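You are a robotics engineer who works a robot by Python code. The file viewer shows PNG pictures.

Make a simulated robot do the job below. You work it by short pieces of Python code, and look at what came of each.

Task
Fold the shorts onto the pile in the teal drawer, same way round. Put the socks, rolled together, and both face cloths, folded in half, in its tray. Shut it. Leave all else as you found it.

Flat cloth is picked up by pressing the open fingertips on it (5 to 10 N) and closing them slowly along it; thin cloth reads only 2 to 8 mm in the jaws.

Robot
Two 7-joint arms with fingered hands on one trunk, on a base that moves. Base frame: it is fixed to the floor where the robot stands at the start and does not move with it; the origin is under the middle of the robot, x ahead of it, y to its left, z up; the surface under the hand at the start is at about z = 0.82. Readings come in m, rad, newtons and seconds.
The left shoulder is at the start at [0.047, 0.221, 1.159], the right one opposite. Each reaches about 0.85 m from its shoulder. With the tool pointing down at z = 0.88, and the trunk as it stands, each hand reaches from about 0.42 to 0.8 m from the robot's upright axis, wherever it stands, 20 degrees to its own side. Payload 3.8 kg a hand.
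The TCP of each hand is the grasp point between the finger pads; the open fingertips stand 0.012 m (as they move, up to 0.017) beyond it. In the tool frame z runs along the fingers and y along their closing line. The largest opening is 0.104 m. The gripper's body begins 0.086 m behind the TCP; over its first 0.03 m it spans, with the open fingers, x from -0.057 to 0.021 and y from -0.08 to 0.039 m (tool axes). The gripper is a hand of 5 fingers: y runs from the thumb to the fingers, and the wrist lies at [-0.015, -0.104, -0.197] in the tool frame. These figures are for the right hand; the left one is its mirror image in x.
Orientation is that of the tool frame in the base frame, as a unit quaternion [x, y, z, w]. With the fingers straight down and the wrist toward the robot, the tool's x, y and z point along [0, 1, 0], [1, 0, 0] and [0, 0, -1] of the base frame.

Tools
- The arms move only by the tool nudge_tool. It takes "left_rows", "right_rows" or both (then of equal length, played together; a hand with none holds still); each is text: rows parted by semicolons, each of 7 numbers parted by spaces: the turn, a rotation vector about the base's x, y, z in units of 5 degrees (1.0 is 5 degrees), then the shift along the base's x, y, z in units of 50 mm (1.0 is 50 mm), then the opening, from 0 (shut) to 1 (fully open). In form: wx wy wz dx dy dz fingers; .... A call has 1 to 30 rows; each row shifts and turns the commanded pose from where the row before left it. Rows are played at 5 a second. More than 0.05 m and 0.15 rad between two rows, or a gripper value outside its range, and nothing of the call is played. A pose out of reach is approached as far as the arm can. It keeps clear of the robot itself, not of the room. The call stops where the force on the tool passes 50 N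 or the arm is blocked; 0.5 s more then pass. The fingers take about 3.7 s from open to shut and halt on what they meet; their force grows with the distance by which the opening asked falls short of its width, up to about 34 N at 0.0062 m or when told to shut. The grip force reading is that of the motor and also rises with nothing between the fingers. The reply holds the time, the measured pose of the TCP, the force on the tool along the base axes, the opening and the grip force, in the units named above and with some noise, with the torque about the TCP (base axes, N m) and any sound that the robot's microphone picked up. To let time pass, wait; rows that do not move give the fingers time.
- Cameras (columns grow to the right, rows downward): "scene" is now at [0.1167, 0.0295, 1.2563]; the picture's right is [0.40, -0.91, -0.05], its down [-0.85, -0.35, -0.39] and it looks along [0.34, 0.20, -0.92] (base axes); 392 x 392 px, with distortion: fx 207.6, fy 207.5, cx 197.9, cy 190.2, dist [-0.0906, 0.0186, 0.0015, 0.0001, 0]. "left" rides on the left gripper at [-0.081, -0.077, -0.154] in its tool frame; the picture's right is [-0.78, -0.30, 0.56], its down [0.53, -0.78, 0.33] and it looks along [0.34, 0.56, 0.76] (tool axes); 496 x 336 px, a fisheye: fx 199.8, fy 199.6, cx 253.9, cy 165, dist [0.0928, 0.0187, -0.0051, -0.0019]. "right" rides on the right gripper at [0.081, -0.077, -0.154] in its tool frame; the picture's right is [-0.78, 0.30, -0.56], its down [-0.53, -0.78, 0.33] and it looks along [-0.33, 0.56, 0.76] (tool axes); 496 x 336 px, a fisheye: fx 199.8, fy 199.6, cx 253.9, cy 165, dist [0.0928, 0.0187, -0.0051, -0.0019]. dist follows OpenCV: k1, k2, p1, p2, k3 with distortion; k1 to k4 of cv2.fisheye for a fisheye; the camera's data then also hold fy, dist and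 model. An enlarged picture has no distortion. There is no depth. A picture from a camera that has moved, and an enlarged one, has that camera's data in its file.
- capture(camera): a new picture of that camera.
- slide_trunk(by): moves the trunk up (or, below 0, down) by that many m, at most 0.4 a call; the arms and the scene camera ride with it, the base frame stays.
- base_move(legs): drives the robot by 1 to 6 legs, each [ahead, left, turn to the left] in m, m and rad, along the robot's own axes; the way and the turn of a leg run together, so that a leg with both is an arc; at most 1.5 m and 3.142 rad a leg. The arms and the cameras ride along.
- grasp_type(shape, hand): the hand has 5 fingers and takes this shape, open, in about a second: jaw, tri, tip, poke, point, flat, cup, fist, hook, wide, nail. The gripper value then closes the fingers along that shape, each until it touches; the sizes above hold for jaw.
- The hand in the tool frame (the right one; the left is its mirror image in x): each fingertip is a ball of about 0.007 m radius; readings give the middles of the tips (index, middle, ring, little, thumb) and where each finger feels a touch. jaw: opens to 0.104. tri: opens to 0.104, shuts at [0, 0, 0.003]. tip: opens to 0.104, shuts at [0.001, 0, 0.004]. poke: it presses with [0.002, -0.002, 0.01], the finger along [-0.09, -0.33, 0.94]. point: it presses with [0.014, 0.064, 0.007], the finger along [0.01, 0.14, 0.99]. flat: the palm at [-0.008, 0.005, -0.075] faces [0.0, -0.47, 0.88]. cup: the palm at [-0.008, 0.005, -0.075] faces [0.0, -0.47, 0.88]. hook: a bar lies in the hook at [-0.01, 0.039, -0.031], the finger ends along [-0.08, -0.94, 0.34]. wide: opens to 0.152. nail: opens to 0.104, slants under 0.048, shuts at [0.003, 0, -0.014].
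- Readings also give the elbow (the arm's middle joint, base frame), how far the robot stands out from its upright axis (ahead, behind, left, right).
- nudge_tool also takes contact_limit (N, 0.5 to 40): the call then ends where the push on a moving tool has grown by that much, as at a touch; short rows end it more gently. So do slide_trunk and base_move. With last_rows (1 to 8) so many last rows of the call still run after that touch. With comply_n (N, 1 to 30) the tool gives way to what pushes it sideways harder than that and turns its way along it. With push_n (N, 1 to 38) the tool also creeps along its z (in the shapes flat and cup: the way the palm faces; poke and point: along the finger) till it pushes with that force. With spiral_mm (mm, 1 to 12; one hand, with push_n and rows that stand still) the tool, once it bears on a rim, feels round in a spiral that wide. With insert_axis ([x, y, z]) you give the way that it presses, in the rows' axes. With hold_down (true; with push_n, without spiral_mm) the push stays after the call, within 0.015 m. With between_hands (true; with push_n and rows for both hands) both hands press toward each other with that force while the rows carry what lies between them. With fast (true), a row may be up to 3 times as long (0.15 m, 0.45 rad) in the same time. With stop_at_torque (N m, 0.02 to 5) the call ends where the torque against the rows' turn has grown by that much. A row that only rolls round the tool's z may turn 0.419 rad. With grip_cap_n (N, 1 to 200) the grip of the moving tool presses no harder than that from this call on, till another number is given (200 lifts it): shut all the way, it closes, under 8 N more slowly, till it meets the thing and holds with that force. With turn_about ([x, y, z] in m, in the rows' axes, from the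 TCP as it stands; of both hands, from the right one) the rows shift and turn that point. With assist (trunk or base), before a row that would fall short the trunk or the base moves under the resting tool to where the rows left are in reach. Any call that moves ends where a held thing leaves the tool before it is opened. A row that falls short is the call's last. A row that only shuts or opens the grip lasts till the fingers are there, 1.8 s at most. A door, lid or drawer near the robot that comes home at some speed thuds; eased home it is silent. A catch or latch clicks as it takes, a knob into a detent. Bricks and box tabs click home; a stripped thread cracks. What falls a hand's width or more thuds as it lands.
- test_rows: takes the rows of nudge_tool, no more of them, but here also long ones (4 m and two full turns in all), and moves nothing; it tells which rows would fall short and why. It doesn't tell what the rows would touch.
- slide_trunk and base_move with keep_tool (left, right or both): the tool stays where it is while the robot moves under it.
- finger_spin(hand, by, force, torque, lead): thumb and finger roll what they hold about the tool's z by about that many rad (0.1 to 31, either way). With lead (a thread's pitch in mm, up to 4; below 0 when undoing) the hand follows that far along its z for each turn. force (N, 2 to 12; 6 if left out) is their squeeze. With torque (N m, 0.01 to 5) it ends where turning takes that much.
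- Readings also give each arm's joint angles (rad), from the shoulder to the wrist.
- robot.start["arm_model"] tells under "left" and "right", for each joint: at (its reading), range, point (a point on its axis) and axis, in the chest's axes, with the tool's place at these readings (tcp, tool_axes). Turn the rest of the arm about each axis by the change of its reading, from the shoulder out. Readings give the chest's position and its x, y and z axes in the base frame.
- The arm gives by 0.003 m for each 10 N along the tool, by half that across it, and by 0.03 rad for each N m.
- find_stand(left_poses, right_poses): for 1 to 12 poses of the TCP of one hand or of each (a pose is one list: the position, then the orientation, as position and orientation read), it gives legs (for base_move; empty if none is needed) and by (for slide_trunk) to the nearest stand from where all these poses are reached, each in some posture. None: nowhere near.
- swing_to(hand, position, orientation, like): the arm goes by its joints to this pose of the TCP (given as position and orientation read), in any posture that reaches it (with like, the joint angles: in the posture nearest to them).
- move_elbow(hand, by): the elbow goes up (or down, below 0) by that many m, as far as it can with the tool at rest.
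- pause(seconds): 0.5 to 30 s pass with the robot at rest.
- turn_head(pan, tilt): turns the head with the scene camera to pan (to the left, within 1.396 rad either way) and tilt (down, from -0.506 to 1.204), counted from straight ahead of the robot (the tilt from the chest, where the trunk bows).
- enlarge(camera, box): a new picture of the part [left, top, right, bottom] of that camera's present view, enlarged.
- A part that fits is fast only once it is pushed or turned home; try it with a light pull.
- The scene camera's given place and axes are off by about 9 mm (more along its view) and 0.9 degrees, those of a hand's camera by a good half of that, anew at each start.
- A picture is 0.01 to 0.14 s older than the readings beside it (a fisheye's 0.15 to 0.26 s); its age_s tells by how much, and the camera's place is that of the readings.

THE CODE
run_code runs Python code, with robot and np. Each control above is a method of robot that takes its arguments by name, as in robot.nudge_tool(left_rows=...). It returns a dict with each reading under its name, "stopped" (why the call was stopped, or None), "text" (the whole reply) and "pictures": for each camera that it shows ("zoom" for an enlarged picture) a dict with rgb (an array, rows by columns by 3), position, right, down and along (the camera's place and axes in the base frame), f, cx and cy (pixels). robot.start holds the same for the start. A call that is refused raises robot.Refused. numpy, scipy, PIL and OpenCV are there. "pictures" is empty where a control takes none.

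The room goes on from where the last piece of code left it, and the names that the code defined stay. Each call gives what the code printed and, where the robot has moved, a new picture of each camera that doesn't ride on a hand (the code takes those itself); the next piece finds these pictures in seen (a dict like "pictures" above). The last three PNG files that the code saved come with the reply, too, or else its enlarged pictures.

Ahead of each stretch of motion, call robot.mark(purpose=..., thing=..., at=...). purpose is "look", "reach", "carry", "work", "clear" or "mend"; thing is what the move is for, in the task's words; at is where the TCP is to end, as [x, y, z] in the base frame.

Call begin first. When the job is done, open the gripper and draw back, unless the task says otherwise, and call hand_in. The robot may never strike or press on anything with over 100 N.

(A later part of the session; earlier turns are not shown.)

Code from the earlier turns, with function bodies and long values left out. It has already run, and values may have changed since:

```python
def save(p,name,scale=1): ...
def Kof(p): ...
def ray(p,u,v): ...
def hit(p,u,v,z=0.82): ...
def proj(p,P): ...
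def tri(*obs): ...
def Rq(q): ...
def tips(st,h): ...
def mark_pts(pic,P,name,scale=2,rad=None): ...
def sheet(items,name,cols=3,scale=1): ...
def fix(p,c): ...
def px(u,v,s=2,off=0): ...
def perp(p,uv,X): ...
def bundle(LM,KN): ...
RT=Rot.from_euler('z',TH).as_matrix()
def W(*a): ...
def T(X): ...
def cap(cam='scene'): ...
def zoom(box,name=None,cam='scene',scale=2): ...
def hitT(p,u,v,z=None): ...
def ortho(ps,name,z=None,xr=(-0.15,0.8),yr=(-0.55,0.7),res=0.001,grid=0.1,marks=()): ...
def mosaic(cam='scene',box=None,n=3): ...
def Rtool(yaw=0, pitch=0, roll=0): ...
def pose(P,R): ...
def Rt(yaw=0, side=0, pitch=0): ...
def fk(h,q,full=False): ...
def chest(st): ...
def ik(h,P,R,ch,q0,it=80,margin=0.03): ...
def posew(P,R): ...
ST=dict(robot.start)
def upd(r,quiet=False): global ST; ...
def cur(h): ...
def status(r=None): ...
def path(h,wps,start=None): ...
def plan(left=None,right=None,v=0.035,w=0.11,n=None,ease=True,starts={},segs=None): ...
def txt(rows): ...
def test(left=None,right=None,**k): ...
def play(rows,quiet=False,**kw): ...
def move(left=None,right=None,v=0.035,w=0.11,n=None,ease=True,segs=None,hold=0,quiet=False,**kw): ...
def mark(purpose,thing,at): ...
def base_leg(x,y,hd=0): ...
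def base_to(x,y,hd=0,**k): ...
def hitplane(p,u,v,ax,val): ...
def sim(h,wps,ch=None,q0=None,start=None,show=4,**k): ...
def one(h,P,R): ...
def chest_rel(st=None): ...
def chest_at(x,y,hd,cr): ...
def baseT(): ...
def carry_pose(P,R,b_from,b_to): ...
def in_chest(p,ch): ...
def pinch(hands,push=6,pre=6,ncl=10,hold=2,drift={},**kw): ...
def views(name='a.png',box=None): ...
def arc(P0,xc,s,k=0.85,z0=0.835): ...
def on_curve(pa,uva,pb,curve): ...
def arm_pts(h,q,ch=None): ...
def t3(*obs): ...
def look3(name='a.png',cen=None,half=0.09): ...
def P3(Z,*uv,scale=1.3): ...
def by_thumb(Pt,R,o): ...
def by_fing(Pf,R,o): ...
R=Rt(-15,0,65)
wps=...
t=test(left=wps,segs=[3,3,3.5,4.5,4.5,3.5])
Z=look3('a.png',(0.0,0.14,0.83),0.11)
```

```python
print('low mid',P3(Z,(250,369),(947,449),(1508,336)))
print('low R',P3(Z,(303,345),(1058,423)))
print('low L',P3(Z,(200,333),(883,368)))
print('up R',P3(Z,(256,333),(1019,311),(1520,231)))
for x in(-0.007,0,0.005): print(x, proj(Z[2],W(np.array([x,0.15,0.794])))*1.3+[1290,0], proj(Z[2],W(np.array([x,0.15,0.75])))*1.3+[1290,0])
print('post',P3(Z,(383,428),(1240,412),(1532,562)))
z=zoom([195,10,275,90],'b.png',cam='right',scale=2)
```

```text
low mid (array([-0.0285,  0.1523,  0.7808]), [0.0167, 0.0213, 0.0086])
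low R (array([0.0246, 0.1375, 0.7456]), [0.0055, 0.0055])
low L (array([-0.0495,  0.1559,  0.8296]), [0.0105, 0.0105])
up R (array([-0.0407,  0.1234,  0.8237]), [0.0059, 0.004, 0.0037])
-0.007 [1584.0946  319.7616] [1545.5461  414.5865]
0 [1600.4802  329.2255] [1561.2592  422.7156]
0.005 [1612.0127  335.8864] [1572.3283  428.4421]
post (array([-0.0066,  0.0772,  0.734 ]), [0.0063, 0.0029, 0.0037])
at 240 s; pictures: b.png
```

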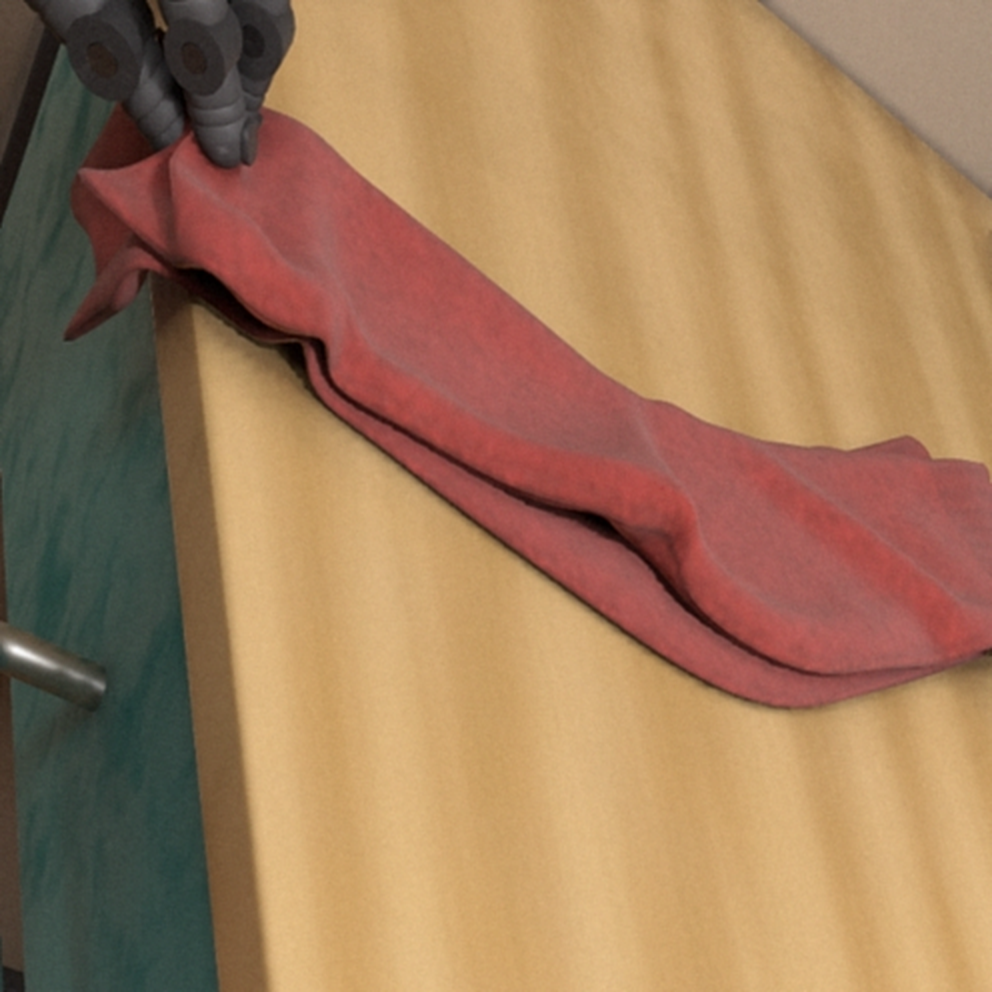

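```python
R=Rt(-15,0,68)
wps=[by_thumb((-0.022,0.139,0.826),Rt(-15,0,57),0.25),by_thumb((-0.058,0.145,0.805),Rt(-15,0,62),0.6),by_thumb((-0.055,0.143,0.757),R,0.95),by_thumb((-0.016,0.137,0.752),R,1.0)]
t=test(left=wps,segs=[4,5,5,3])
if 'every row' in t['text']:
    mark('mend','the socks',wps[-1][0])
    move(left=wps,segs=[4,5,5,3])
    move(left=[by_thumb((-0.003,0.135,0.752),R,1.0)],n=4,ease=False,contact_limit=1.5)
P,Rc=cur('left'); print('thumb',P+RT.T@Rc@np.array(ST['left_fingertips'][4]))
Z=look3('a.png',(-0.01,0.14,0.80),0.09)
```

```text
19 rows: every row is in reach
left fingertips at the last pose, as now bent (base frame): [[0.324, 0.296, 0.811], [0.326, 0.312, 0.81], [0.324, 0.33, 0.808], [0.315, 0.347, 0.815], [0.32, 0.304, 0.8]]
t=243.8 stopped: None | base T [-0.4801 -0.0885] hd 0.0
   left [0.0044 0.1316 0.8079] F [-0.5  0.1 -0.3] w 0.0991 g 0.0 q [-0.18  0.72 -0.39  1.75  0.82  0.67 -0.27] elb [-0.48  0.32  0.93]
   right [-0.0341 -0.3517  0.9288] F [ 0.5  0.1 -0.3] w 0.0406 g 0.2 q [ 1.43  1.48 -1.42  1.99  1.97 -0.88 -0.74] elb [-0.38 -0.6   1.15]
   > left joints allow a turn about the tool's z of: [2.094, -1.396]
   > stops so far: 2
t=245.4 stopped: stopped in row 4 (left hand): the force on the tool changed by as much as was asked; the commanded pose now lies on the row's line, as far along as the tool got | base T [-0.4801 -0.0885] hd 0.0
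   left [0.0153 0.1301 0.8078] F [-1.1  0.3 -0.5] w 0.1030 g 0.1 q [-0.13  0.7  -0.4   1.72  0.81  0.66 -0.26] elb [-0.47  0.31  0.93]
   right [-0.0341 -0.3517  0.9288] F [0.4 0.4 0. ] w 0.0406 g 0.2 q [ 1.43  1.48 -1.42  1.99  1.97 -0.88 -0.74] elb [-0.38 -0.6   1.15]
   > left_touch: [-, -, -, -, [0.0021, -0.0571, 0.0089]]
   > left joints allow a turn about the tool's z of: [2.094, -1.222]
   > stops so far: 2
   > stopped in row 4 (left hand): the force on the tool changed by as much as was asked; the commanded pose now lies on the row's line, as far along as the tool got
thumb [-0.0061  0.1351  0.7516]
at 245 s; pictures: scene, a.png
```

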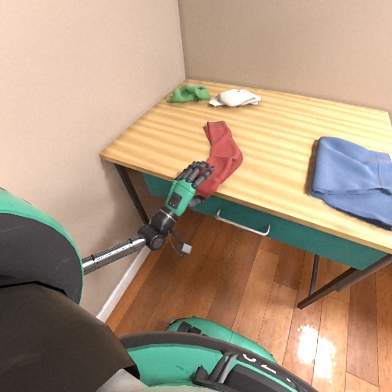

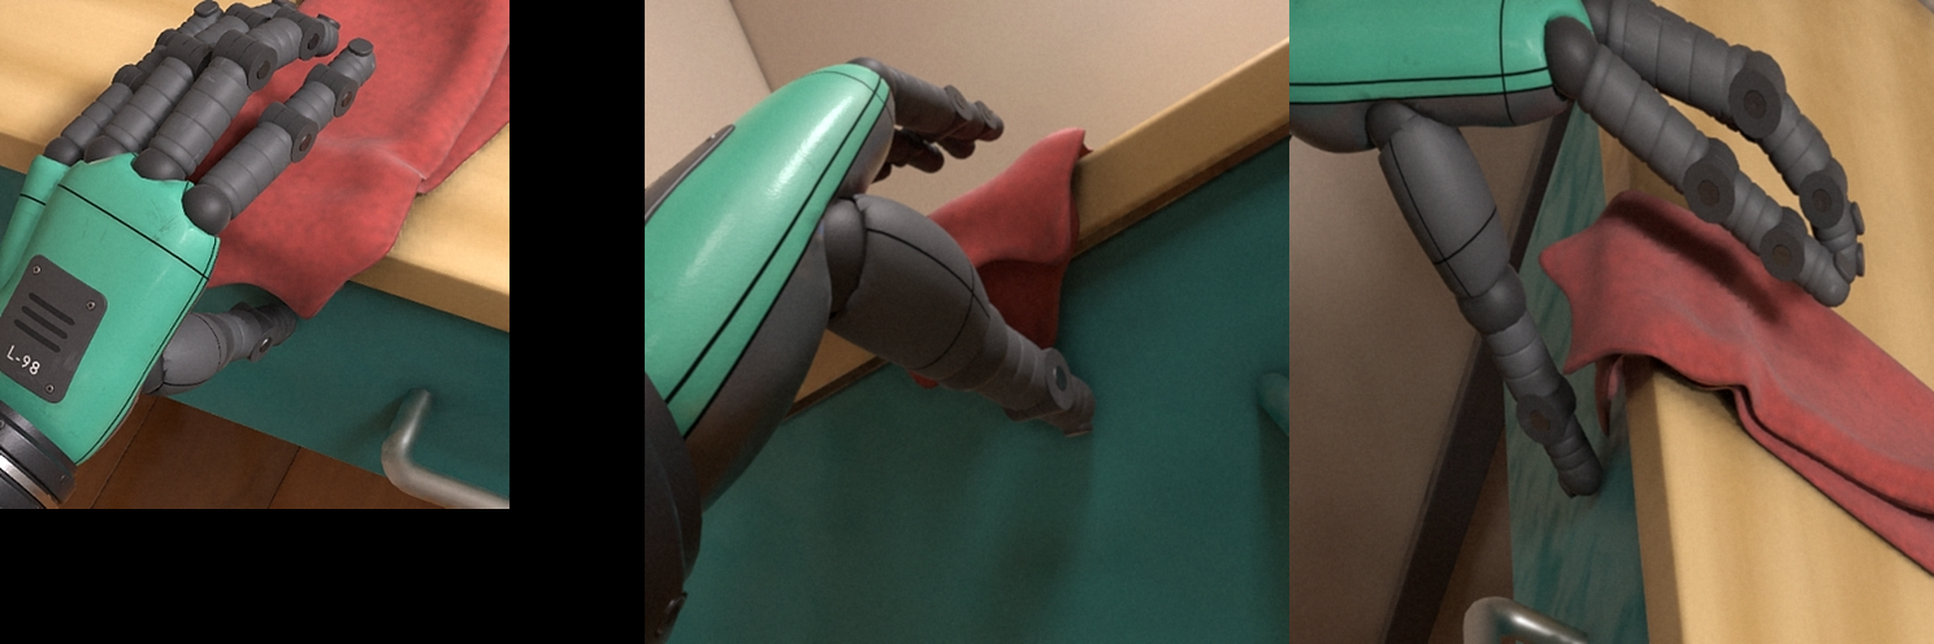

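```python
print('low R',P3(Z,(1053,347),(1603,430)))
print('up R',P3(Z,(305,318),(1571,368)), P3(Z,(1063,260),(1571,368)))
print('thumb',P3(Z,(283,318),(1075,413),(1580,477)))
z=zoom([185,30,245,90],None,cam='right'); z2=zoom([230,190,320,280],None,cam='left'); sheet([z,z2],'b.png',2,2)
```

```text
low R (array([-0.0163,  0.1298,  0.7734]), [0.0037, 0.0037])
up R (array([-0.0339,  0.1125,  0.8026]), [0.0031, 0.0031]) (array([-0.0358,  0.1121,  0.796 ]), [0.0041, 0.0041])
thumb (array([-0.0103,  0.1352,  0.7539]), [0.0083, 0.0056, 0.006])
at 245 s; pictures: b.png
```

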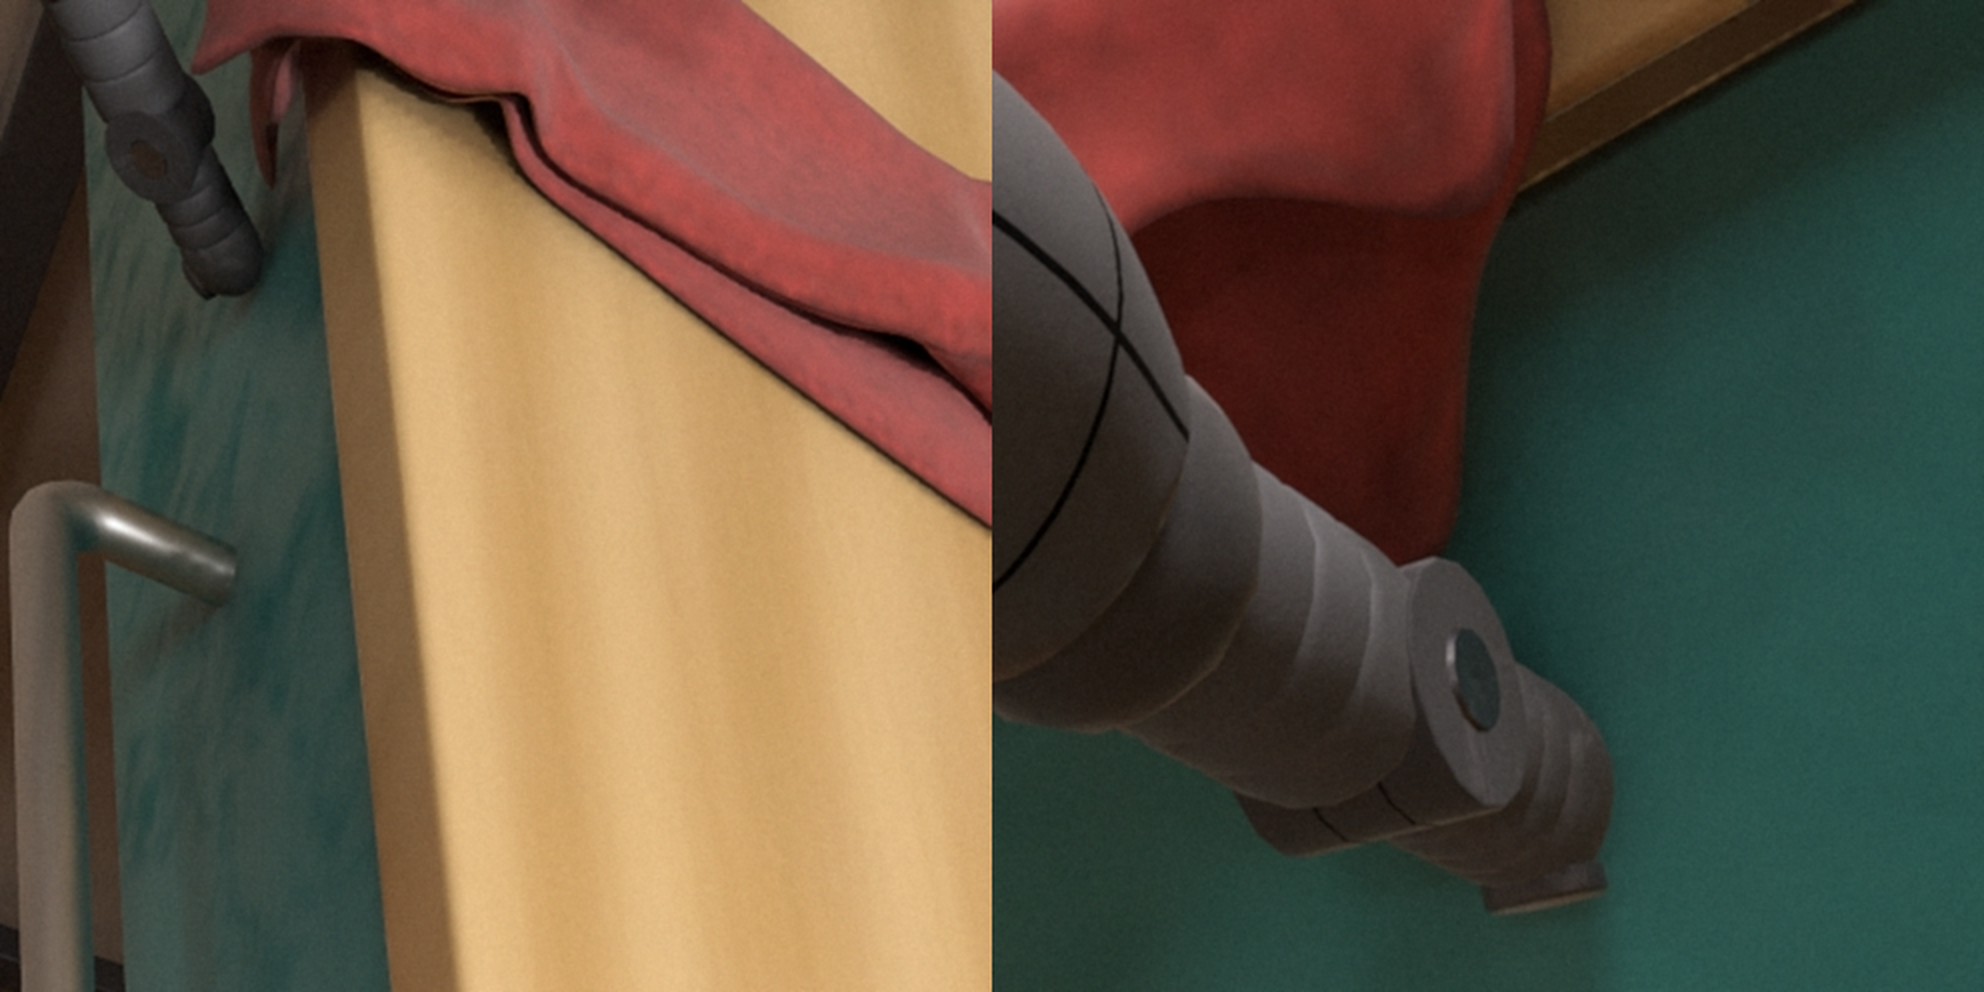

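```python
R=Rt(-15,0,52)
wps=[by_fing((0.006,0.133,0.858),Rt(-15,0,58),0.9),by_fing((0.001,0.134,0.838),R,0.8),by_fing((0.006,0.133,0.8345),R,0.78),by_fing((0.024,0.128,0.8345),R,0.7)]
t=test(left=wps,segs=[4,3.5,2,4])
if 'every row' in t['text']:
    mark('work','the socks',wps[-1][0])
    move(left=wps,segs=[4,3.5,2,4])
def tips(h='left'):
    P,Rc=cur(h); print('index',P+RT.T@Rc@np.array(ST[h+'_fingertips'][0]),'middle',P+RT.T@Rc@np.array(ST[h+'_fingertips'][1]),'thumb',P+RT.T@Rc@np.array(ST[h+'_fingertips'][4]))
tips()
Z=look3('a.png',(0.0,0.14,0.81),0.09)
```

```text
15 rows: every row is in reach
left fingertips at the last pose, as now bent (base frame): [[0.346, 0.295, 0.846], [0.35, 0.312, 0.847], [0.35, 0.329, 0.849], [0.336, 0.346, 0.86], [0.274, 0.312, 0.755]]
t=248.8 stopped: None | base T [-0.4801 -0.0885] hd 0.0
   left [-0.0042  0.136   0.8022] F [-0.8  0.3 -0.6] w 0.0725 g 0.0 q [-0.32  0.67 -0.17  1.96  0.99  0.23 -0.48] elb [-0.51  0.31  0.94]
   right [-0.0341 -0.3517  0.9288] F [ 0.4 -0.1 -0.1] w 0.0406 g 0.0 q [ 1.43  1.48 -1.42  1.99  1.97 -0.88 -0.74] elb [-0.38 -0.6   1.15]
   > left joints allow a turn about the tool's z of: [4.538, -0.524]
   > stops so far: 2
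index [0.0234 0.1226 0.8339] middle [0.0276 0.1393 0.8355] thumb [-0.0292  0.1435  0.7644]
at 249 s; pictures: scene, a.png
```

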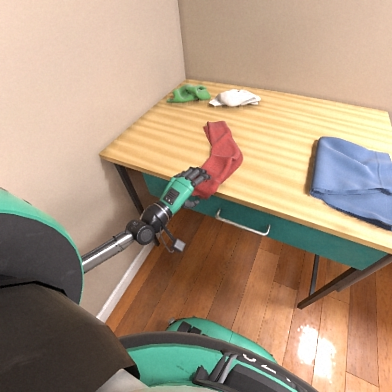

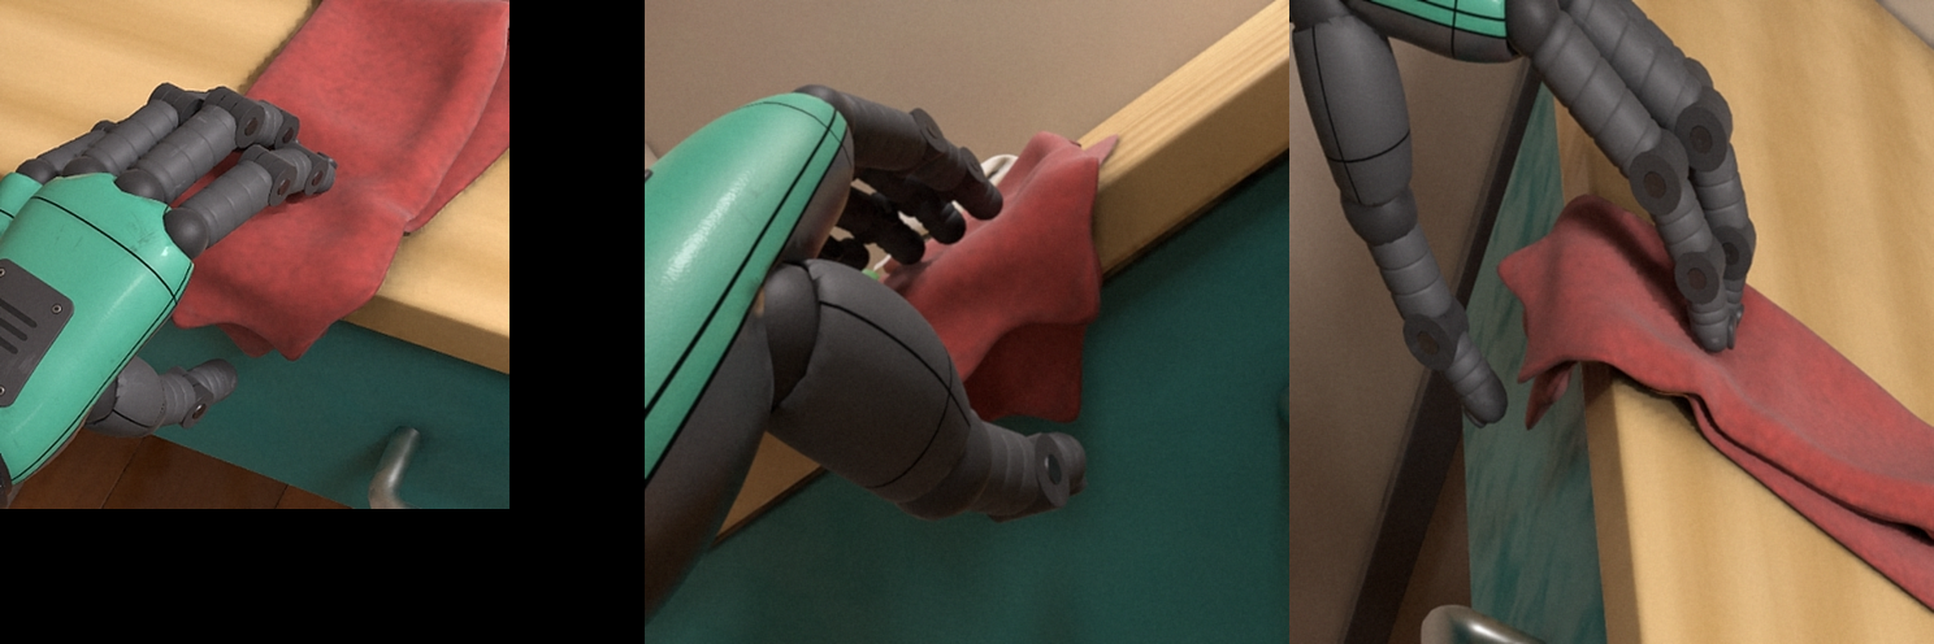

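```python
wps=[by_fing((0.025,0.128,0.8285),Rt(-15,0,51),0.7),by_fing((0.045,0.123,0.8285),Rt(-15,0,42),0.7)]
mark('work','the socks',wps[-1][0])
move(left=wps,segs=[2,5])
tips()
Z=look3('a.png',(0.0,0.14,0.81),0.09)
```

```text
t=251.1 stopped: None | base T [-0.4801 -0.0885] hd 0.0
   left [0.0116 0.1312 0.805 ] F [-1.7  0.8  4.1] w 0.0731 g 0.1 q [-0.26  0.3   0.04  2.02  0.9  -0.29 -0.61] elb [-0.52  0.22  0.89]
   right [-0.0347 -0.3517  0.929 ] F [0.4 0.2 0. ] w 0.0406 g 0.0 q [ 1.43  1.48 -1.42  1.99  1.97 -0.88 -0.74] elb [-0.38 -0.6   1.15]
   > left joints allow a turn about the tool's z of: [0.349, -0.175]
   > stops so far: 2
index [0.0429 0.1162 0.8311] middle [0.0476 0.1327 0.8306] thumb [-0.0193  0.14    0.7723]
at 251 s; pictures: scene, a.png
```

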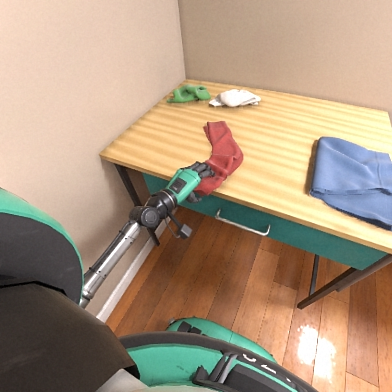

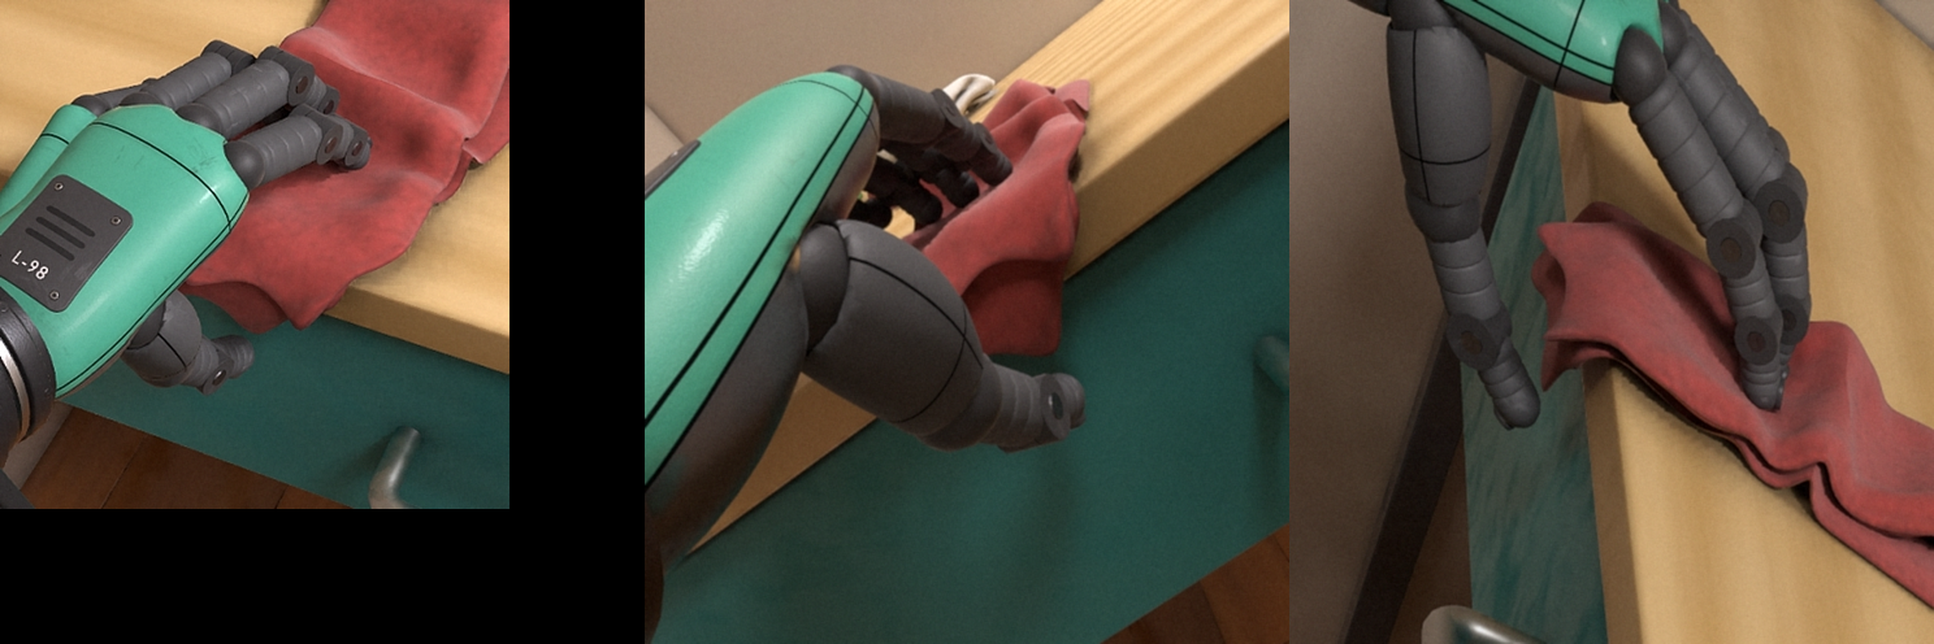

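```python
print('low R',P3(Z,(262,333),(1056,353),(1543,390)))
print('up R',P3(Z,(302,329),(1066,262),(1548,338)))
print('thumb',P3(Z,(236,355),(1064,398),(1518,407)))
R=Rt(-15,0,85)
wps=[by_fing((0.035,0.126,0.85),Rt(-15,0,55),0.8),by_thumb((-0.009,0.137,0.765),R,0.8),by_thumb((-0.016,0.138,0.79),R,0.55),by_thumb((-0.016,0.138,0.822),Rt(-15,0,75),0.25),((0.002,0.134,0.842),Rt(-15,0,55),0)]
sim('left',wps,show=3); t=test(left=wps)
```

```text
low R (array([-0.024 ,  0.1295,  0.7908]), [0.0059, 0.0025, 0.004])
up R (array([-0.0332,  0.1093,  0.8159]), [0.0048, 0.0025, 0.0031])
thumb (array([-0.0278,  0.1367,  0.7786]), [0.006, 0.0028, 0.0044])
0 [0.0116 0.1312 0.805 ] e 0.000 [-0.26  0.3   0.05  2.02  0.9  -0.29 -0.61] elb [-0.52  0.22  0.89]
3 [0.0045 0.1342 0.8123] e 0.000 [-0.23  0.79 -0.32  1.9   1.11  0.44 -0.51] elb [-0.48  0.33  0.95]
6 [-0.0032  0.1358  0.8136] e 0.000 [-0.09  0.76 -0.53  1.64  0.83  0.92 -0.26] elb [-0.46  0.32  0.94]
9 [-0.011   0.1371  0.8184] e 0.000 [-0.04  0.7  -0.58  1.52  0.74  1.13 -0.19] elb [-0.45  0.31  0.93]
12 [-0.0147  0.1377  0.8302] e 0.000 [-0.09  0.75 -0.54  1.61  0.78  1.06 -0.23] elb [-0.46  0.32  0.94]
15 [-0.0131  0.1372  0.8423] e 0.000 [-0.17  0.82 -0.47  1.78  0.89  0.89 -0.31] elb [-0.47  0.34  0.95]
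18 [-0.0044  0.1353  0.8426] e 0.000 [-0.28  0.85 -0.31  1.98  1.15  0.52 -0.52] elb [-0.49  0.35  0.97]
20 [0.002 0.134 0.842] e 0.000 [-0.31  0.77 -0.19  2.04  1.32  0.29 -0.73] elb [-0.5   0.33  0.95]
20 rows: every row is in reach
left fingertips at the last pose, as now bent (base frame): [[0.344, 0.296, 0.872], [0.346, 0.313, 0.872], [0.346, 0.33, 0.875], [0.338, 0.346, 0.884], [0.293, 0.31, 0.801]]
at 251 s; pictures: scene
```

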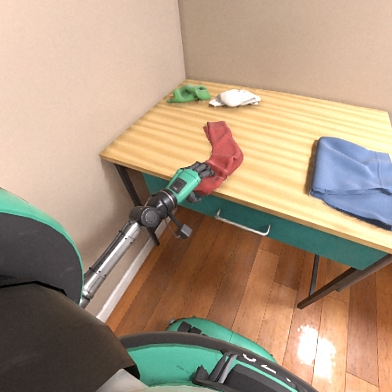

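```python
R=Rt(-15,0,85)
wps=[by_fing((0.03,0.125,0.848),Rt(-15,0,56),0.8),by_thumb((-0.009,0.132,0.76),R,0.85),by_thumb((-0.010,0.132,0.778),R,0.7),by_thumb((-0.017,0.134,0.794),R,0.55),by_thumb((-0.017,0.136,0.815),Rt(-15,0,80),0.38)]
mark('reach','the socks',wps[-1][0])
move(left=wps,segs=[2.5,5,2.5,2.5,3])
tips()
Z=look3('a.png',(0.0,0.14,0.82),0.09)
```

```text
t=254.9 stopped: None | base T [-0.4802 -0.0885] hd 0.0
   left [-0.0156  0.1353  0.8395] F [-3.4  1.1 -2.1] w 0.0353 g 0.2 q [-0.16  0.76 -0.47  1.72  0.81  0.95 -0.26] elb [-0.47  0.32  0.94]
   right [-0.0345 -0.3516  0.929 ] F [ 0.5  0.1 -0.2] w 0.0406 g 0.2 q [ 1.43  1.48 -1.42  1.99  1.97 -0.88 -0.74] elb [-0.38 -0.6   1.15]
   > left_touch: [-, -, -, -, [0.0051, -0.0225, 0.0107]]
   > left joints allow a turn about the tool's z of: [2.094, -2.443]
   > stops so far: 2
index [-0.0102  0.128   0.8605] middle [-0.0057  0.1437  0.8639] thumb [-0.0173  0.1346  0.8194]
at 255 s; pictures: scene, a.png
```

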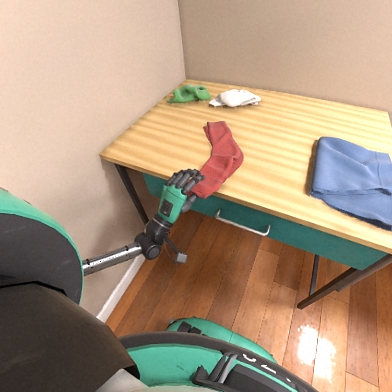

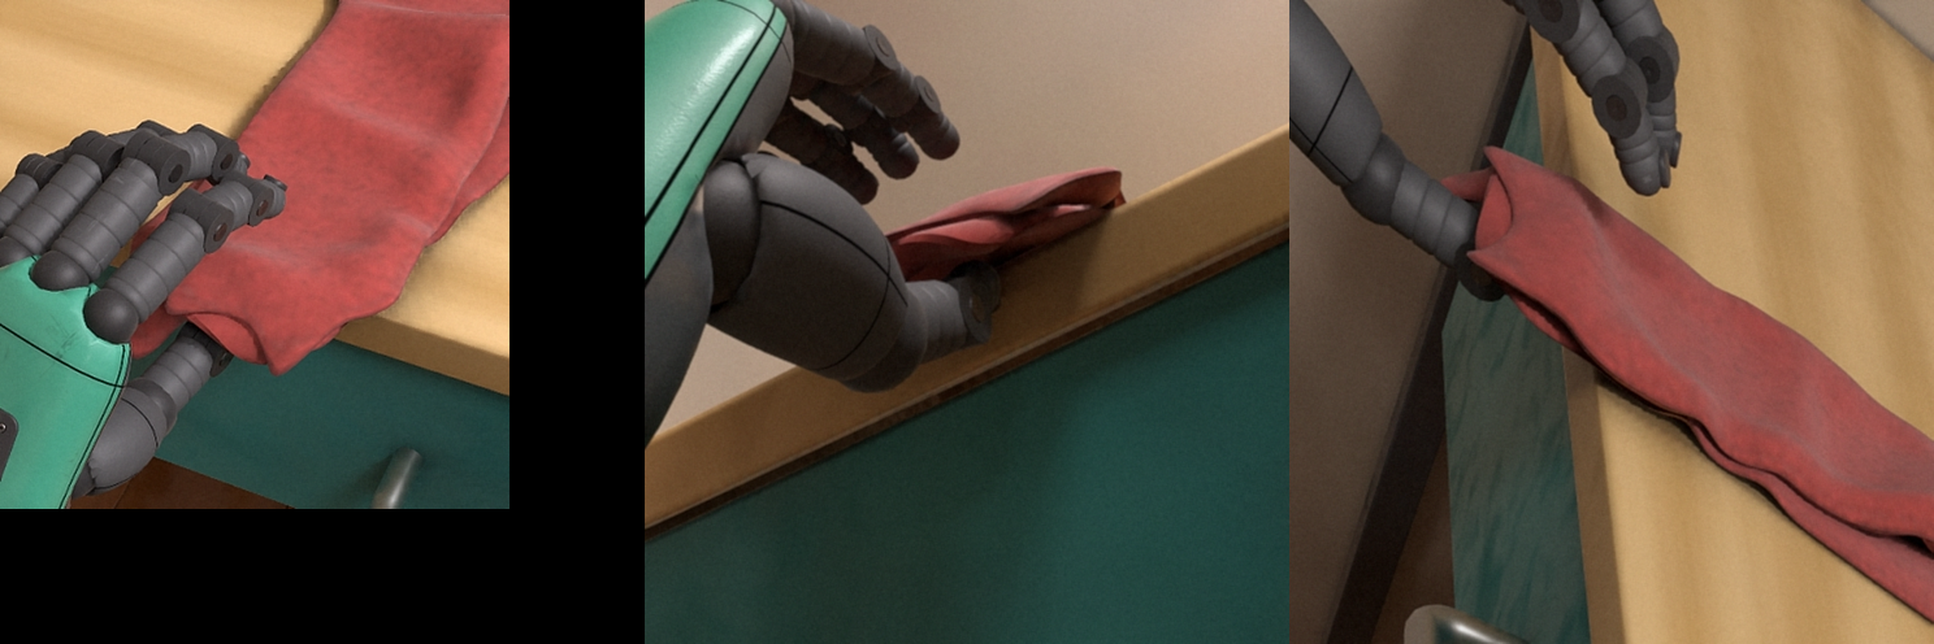

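```python
mark('work','the socks',(0.062,0.116,0.852))
move(left=[((-0.0145,0.137,0.836),Rt(-15,0,72),0)],n=6,ease=False,hold=2)
wps=[((-0.012,0.137,0.852),Rt(-15,0,50),0),((0.005,0.132,0.872),Rt(-15,0,10),0),((0.036,0.123,0.87),Rt(-15,0,-22),0),((0.062,0.116,0.852),Rt(-15,0,-40),0)]
q,w=sim('left',wps,show=4)
t=test(left=wps)
if 'every row' in t['text']:
    move(left=wps)
tips()
Z=look3('a.png',(0.05,0.12,0.84),0.09)
```

```text
t=257.0 stopped: None | base T [-0.4802 -0.0885] hd 0.0
   left [-0.0142  0.1369  0.8365] F [-2.2  1.   0.6] w 0.0140 g 29.4 q [-0.22  0.82 -0.4   1.83  0.9   0.78 -0.32] elb [-0.48  0.34  0.95]
   right [-0.0346 -0.3517  0.9289] F [ 0.6  0.  -0.1] w 0.0406 g 0.0 q [ 1.43  1.48 -1.42  1.99  1.97 -0.88 -0.74] elb [-0.38 -0.6   1.15]
   > left_touch: [-, -, -, -, [0.0042, -0.0146, 0.0102]]
   > left joints allow a turn about the tool's z of: [1.92, -2.443]
   > stops so far: 2
0 [-0.0142  0.1369  0.8365] e 0.000 [-0.22  0.81 -0.4   1.83  0.9   0.78 -0.32] elb [-0.48  0.34  0.95]
4 [-0.0121  0.137   0.8515] e 0.000 [-0.4   0.46  0.05  2.14  1.33 -0.07 -0.91] elb [-0.54  0.26  0.92]
8 [-0.0043  0.1349  0.8667] e 0.000 [-0.11  0.03  0.21  2.28  0.53 -1.02 -0.43] elb [-0.48  0.15  0.87]
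12 [0.0099 0.1306 0.8719] e 0.000 [ 0.26  0.11  0.08  2.12  0.31 -1.58 -0.21] elb [-0.37  0.17  0.88]
16 [0.0347 0.1234 0.8701] e 0.000 [ 0.64  0.13 -0.07  1.7   0.23 -1.92 -0.14] elb [-0.27  0.17  0.92]
20 [0.062 0.116 0.852] e 0.000 [ 0.96  0.13 -0.24  1.13  0.28 -1.97 -0.09] elb [-0.2   0.16  0.98]
20 rows: every row is in reach
left fingertips at the last pose, as now bent (base frame): [[0.391, 0.287, 0.836], [0.379, 0.306, 0.848], [0.385, 0.323, 0.85], [0.396, 0.336, 0.859], [0.367, 0.296, 0.859]]
t=261.7 stopped: None | base T [-0.4801 -0.0885] hd 0.0
   left [0.0637 0.116  0.8516] F [-0.9  0.7  0.6] w 0.0020 g 33.8 q [ 0.98  0.22 -0.38  1.14  0.46 -1.94 -0.01] elb [-0.2   0.19  0.99]
   right [-0.0341 -0.3516  0.9289] F [ 0.5  0.1 -0.3] w 0.0406 g 0.0 q [ 1.43  1.48 -1.42  1.99  1.97 -0.88 -0.74] elb [-0.38 -0.6   1.15]
   > left joints allow a turn about the tool's z of: [0.873, -1.571]
   > stops so far: 2
index [0.0732 0.1128 0.8403] middle [0.0603 0.1284 0.8566] thumb [0.0654 0.1091 0.8507]
at 262 s; pictures: scene, a.png
```

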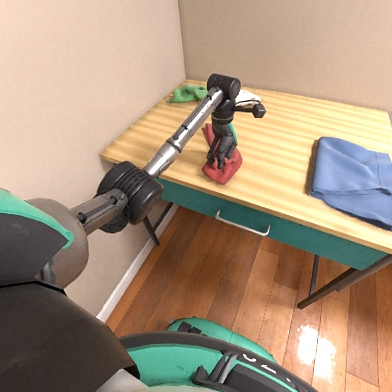

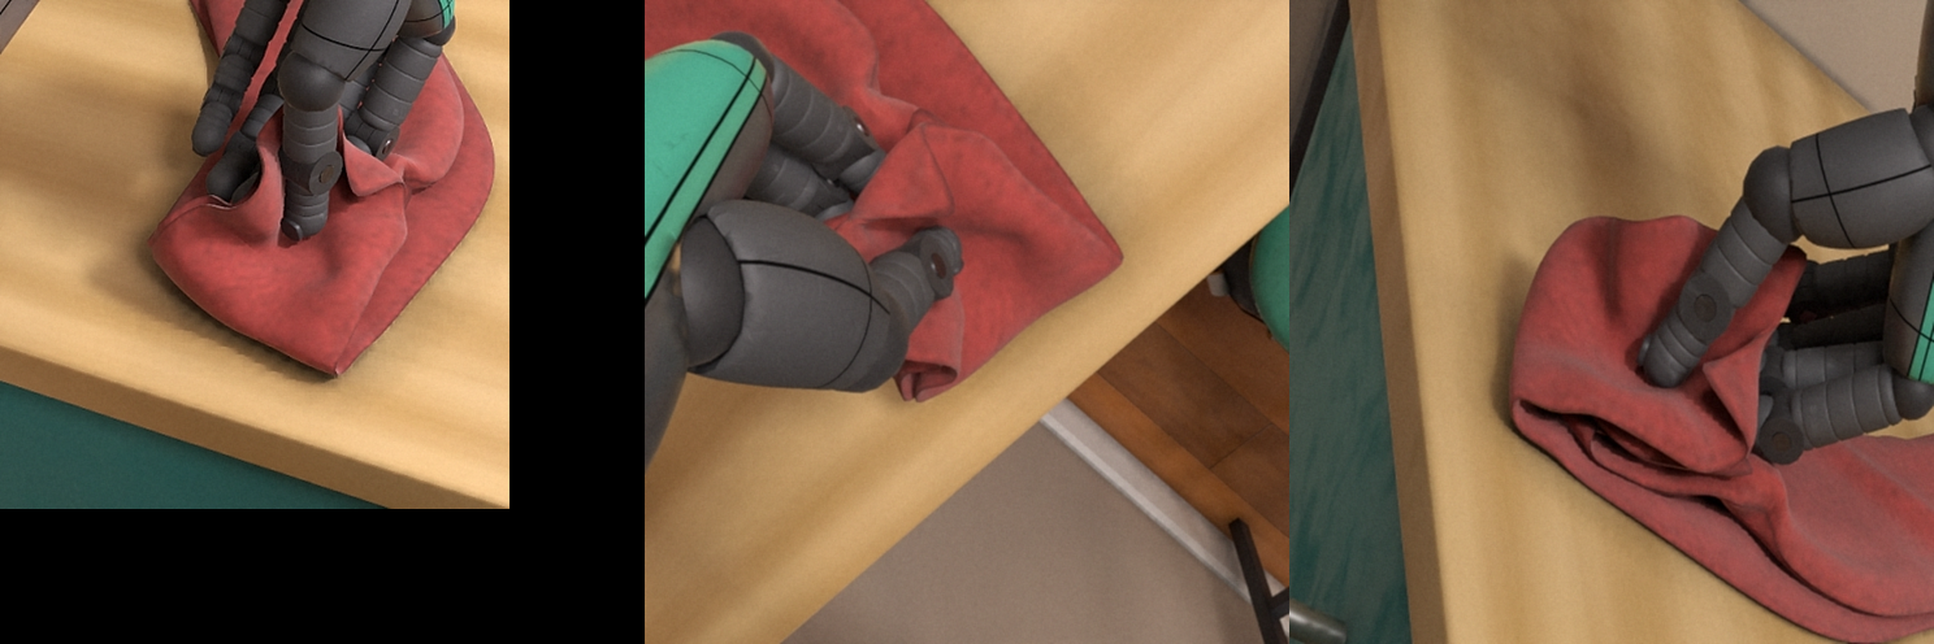

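```python
wps=[by_thumb((0.069,0.112,0.848),Rt(-15,0,-30),0.22),by_thumb((0.073,0.112,0.839),Rt(-15,0,-5),0.5),by_thumb((0.074,0.112,0.8315),Rt(-15,0,16),0.65)]
mark('work','the socks',wps[-1][0])
move(left=wps,segs=[3.5,5,4])
tips()
Z=look3('a.png',(0.06,0.12,0.84),0.09)
```

```text
t=264.9 stopped: None | base T [-0.4801 -0.0885] hd 0.0
   left [0.1117 0.1026 0.8454] F [-0.4  0.4 -0.1] w 0.0669 g 0.1 q [ 0.38  0.34 -0.17  1.81  0.4  -1.06  0.  ] elb [-0.34  0.23  0.9 ]
   right [-0.0342 -0.3518  0.9289] F [ 0.5  0.  -0.2] w 0.0406 g 0.0 q [ 1.43  1.48 -1.42  1.99  1.97 -0.88 -0.74] elb [-0.38 -0.6   1.15]
   > left joints allow a turn about the tool's z of: [3.142, -1.745]
   > stops so far: 2
index [0.1497 0.0865 0.8521] middle [0.1538 0.1035 0.8526] thumb [0.0741 0.1131 0.8303]
at 265 s; pictures: scene, a.png
```

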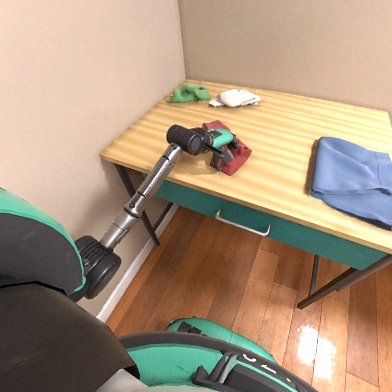

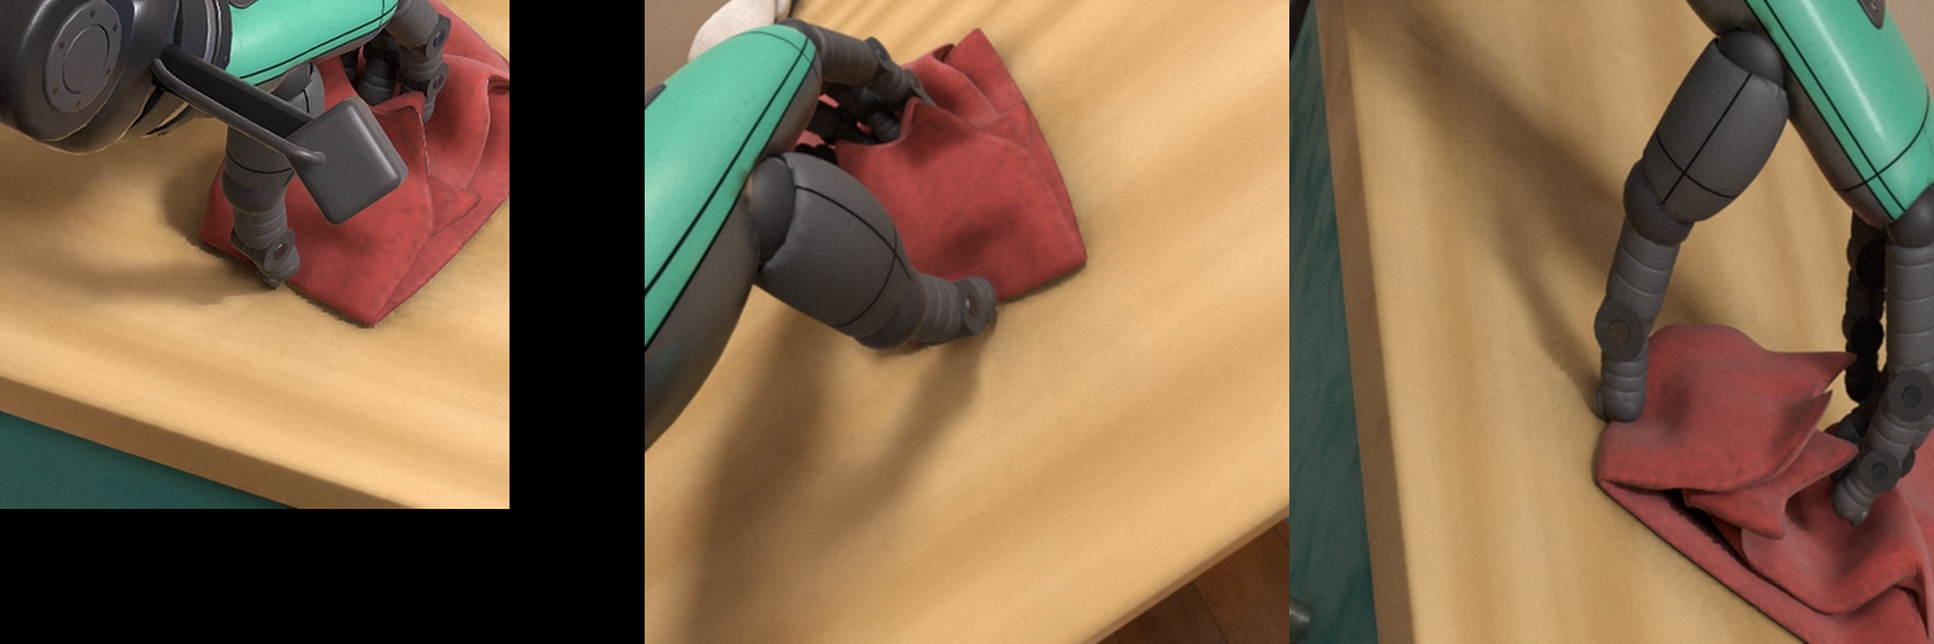

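```python
print('fold R',P3(Z,(372,324),(1085,263),(1600,481)))
print('fold L',hitT(Z[0],200/1.3,237/1.3,0.823))
print('toe',P3(Z,(421,93),(916,98),(1829,391)))
print('up toe',P3(Z,(480,198),(1028,112),(1785,535)))
ms=mosaic('scene',(170,110,290,200),2); ortho(ms,'b.png',z=0.825,xr=(-0.05,0.45),yr=(-0.05,0.35),res=0.0005,grid=0.05)
r=cap('right'); save(r,'c.png',2)
```

```text
fold R (array([0.0555, 0.0729, 0.8284]), [0.0029, 0.0026, 0.0051])
fold L [0.0822 0.1507 0.823 ]
toe (array([0.1055, 0.0774, 0.8884]), [0.0056, 0.0018, 0.0067])
up toe (array([0.1044, 0.0524, 0.8526]), [0.0035, 0.001, 0.0027])
at 266 s; pictures: b.png, c.png
```

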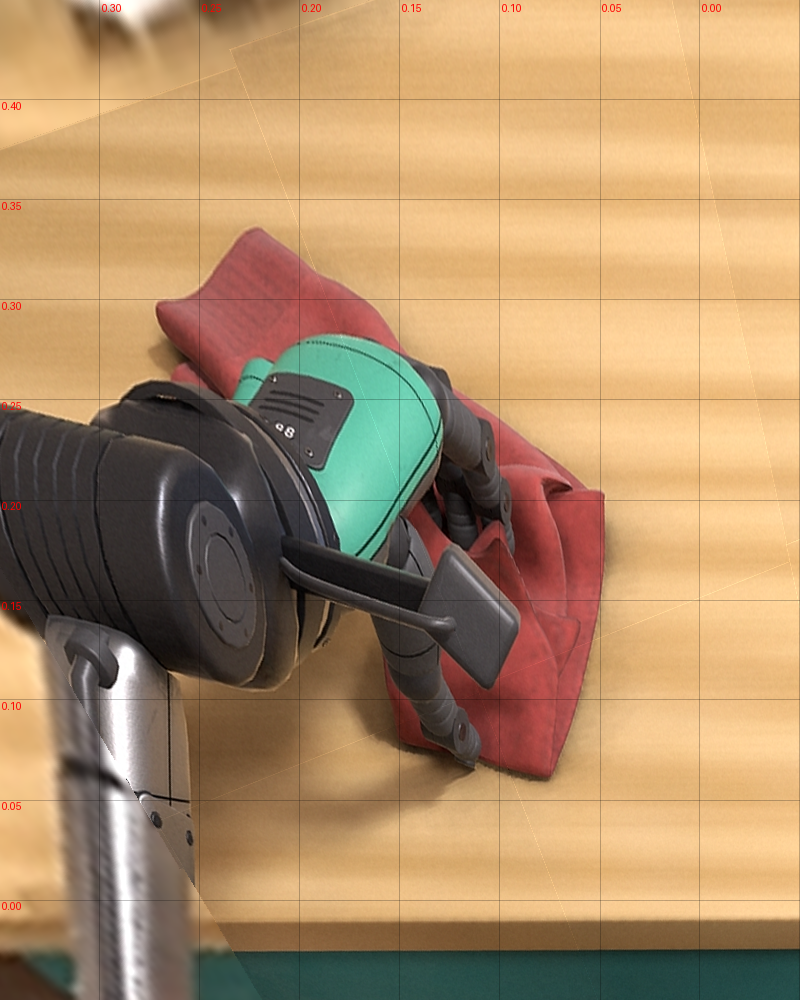

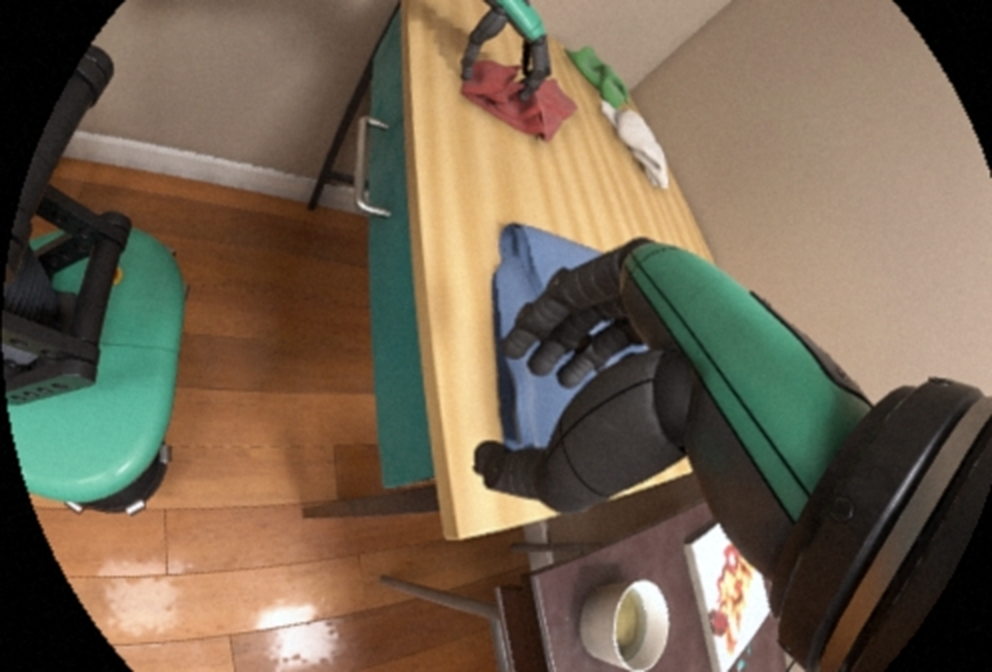

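```python
wps=[by_thumb((0.074,0.112,0.866),Rt(-15,0,20),0.58),by_thumb((0.093,0.106,0.866),Rt(-15,0,18),0.4),((0.119,0.099,0.846),Rt(-15,0,3),0.24)]
mark('work','the socks',(0.003,0.125,0.837))
move(left=wps,segs=[3,3,4])
move(left=[((0.119,0.099,0.832),Rt(-15,0,0),0.24)],n=4,ease=False,contact_limit=3.5)
tips()
Z=look3('a.png',(0.1,0.11,0.84),0.09)
```

```text
t=268.4 stopped: None | base T [-0.4801 -0.0885] hd 0.0
   left [0.119  0.098  0.8455] F [-0.4  0.4  0.4] w 0.0154 g 6.8 q [ 0.58  0.32 -0.25  1.65  0.42 -1.31  0.02] elb [-0.29  0.22  0.92]
   right [-0.0341 -0.3517  0.9288] F [ 0.7 -0.1 -0.3] w 0.0406 g 0.1 q [ 1.43  1.48 -1.42  1.99  1.97 -0.88 -0.74] elb [-0.38 -0.6   1.15]
   > left joints allow a turn about the tool's z of: [1.745, -2.443]
   > stops so far: 2
t=269.7 stopped: stopped in row 4 (left hand): the force on the tool changed by as much as was asked; the commanded pose now lies on the row's line, as far along as the tool got | base T [-0.4801 -0.0885] hd 0.0
   left [0.1189 0.0987 0.8415] F [0.1 0.2 2.3] w 0.0129 g 0.8 q [ 0.61  0.32 -0.26  1.62  0.42 -1.34  0.02] elb [-0.28  0.22  0.92]
   right [-0.0342 -0.3518  0.9287] F [ 0.1 -0.1  0. ] w 0.0406 g 0.0 q [ 1.43  1.48 -1.42  1.99  1.97 -0.88 -0.74] elb [-0.38 -0.6   1.15]
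   > left joints allow a turn about the tool's z of: [1.571, -2.269]
   > stops so far: 2
   > stopped in row 4 (left hand): the force on the tool changed by as much as was asked; the commanded pose now lies on the row's line, as far along as the tool got
index [0.1267 0.09   0.8391] middle [0.1358 0.1062 0.8387] thumb [0.1092 0.1002 0.8403]
at 270 s; pictures: scene, a.png
```

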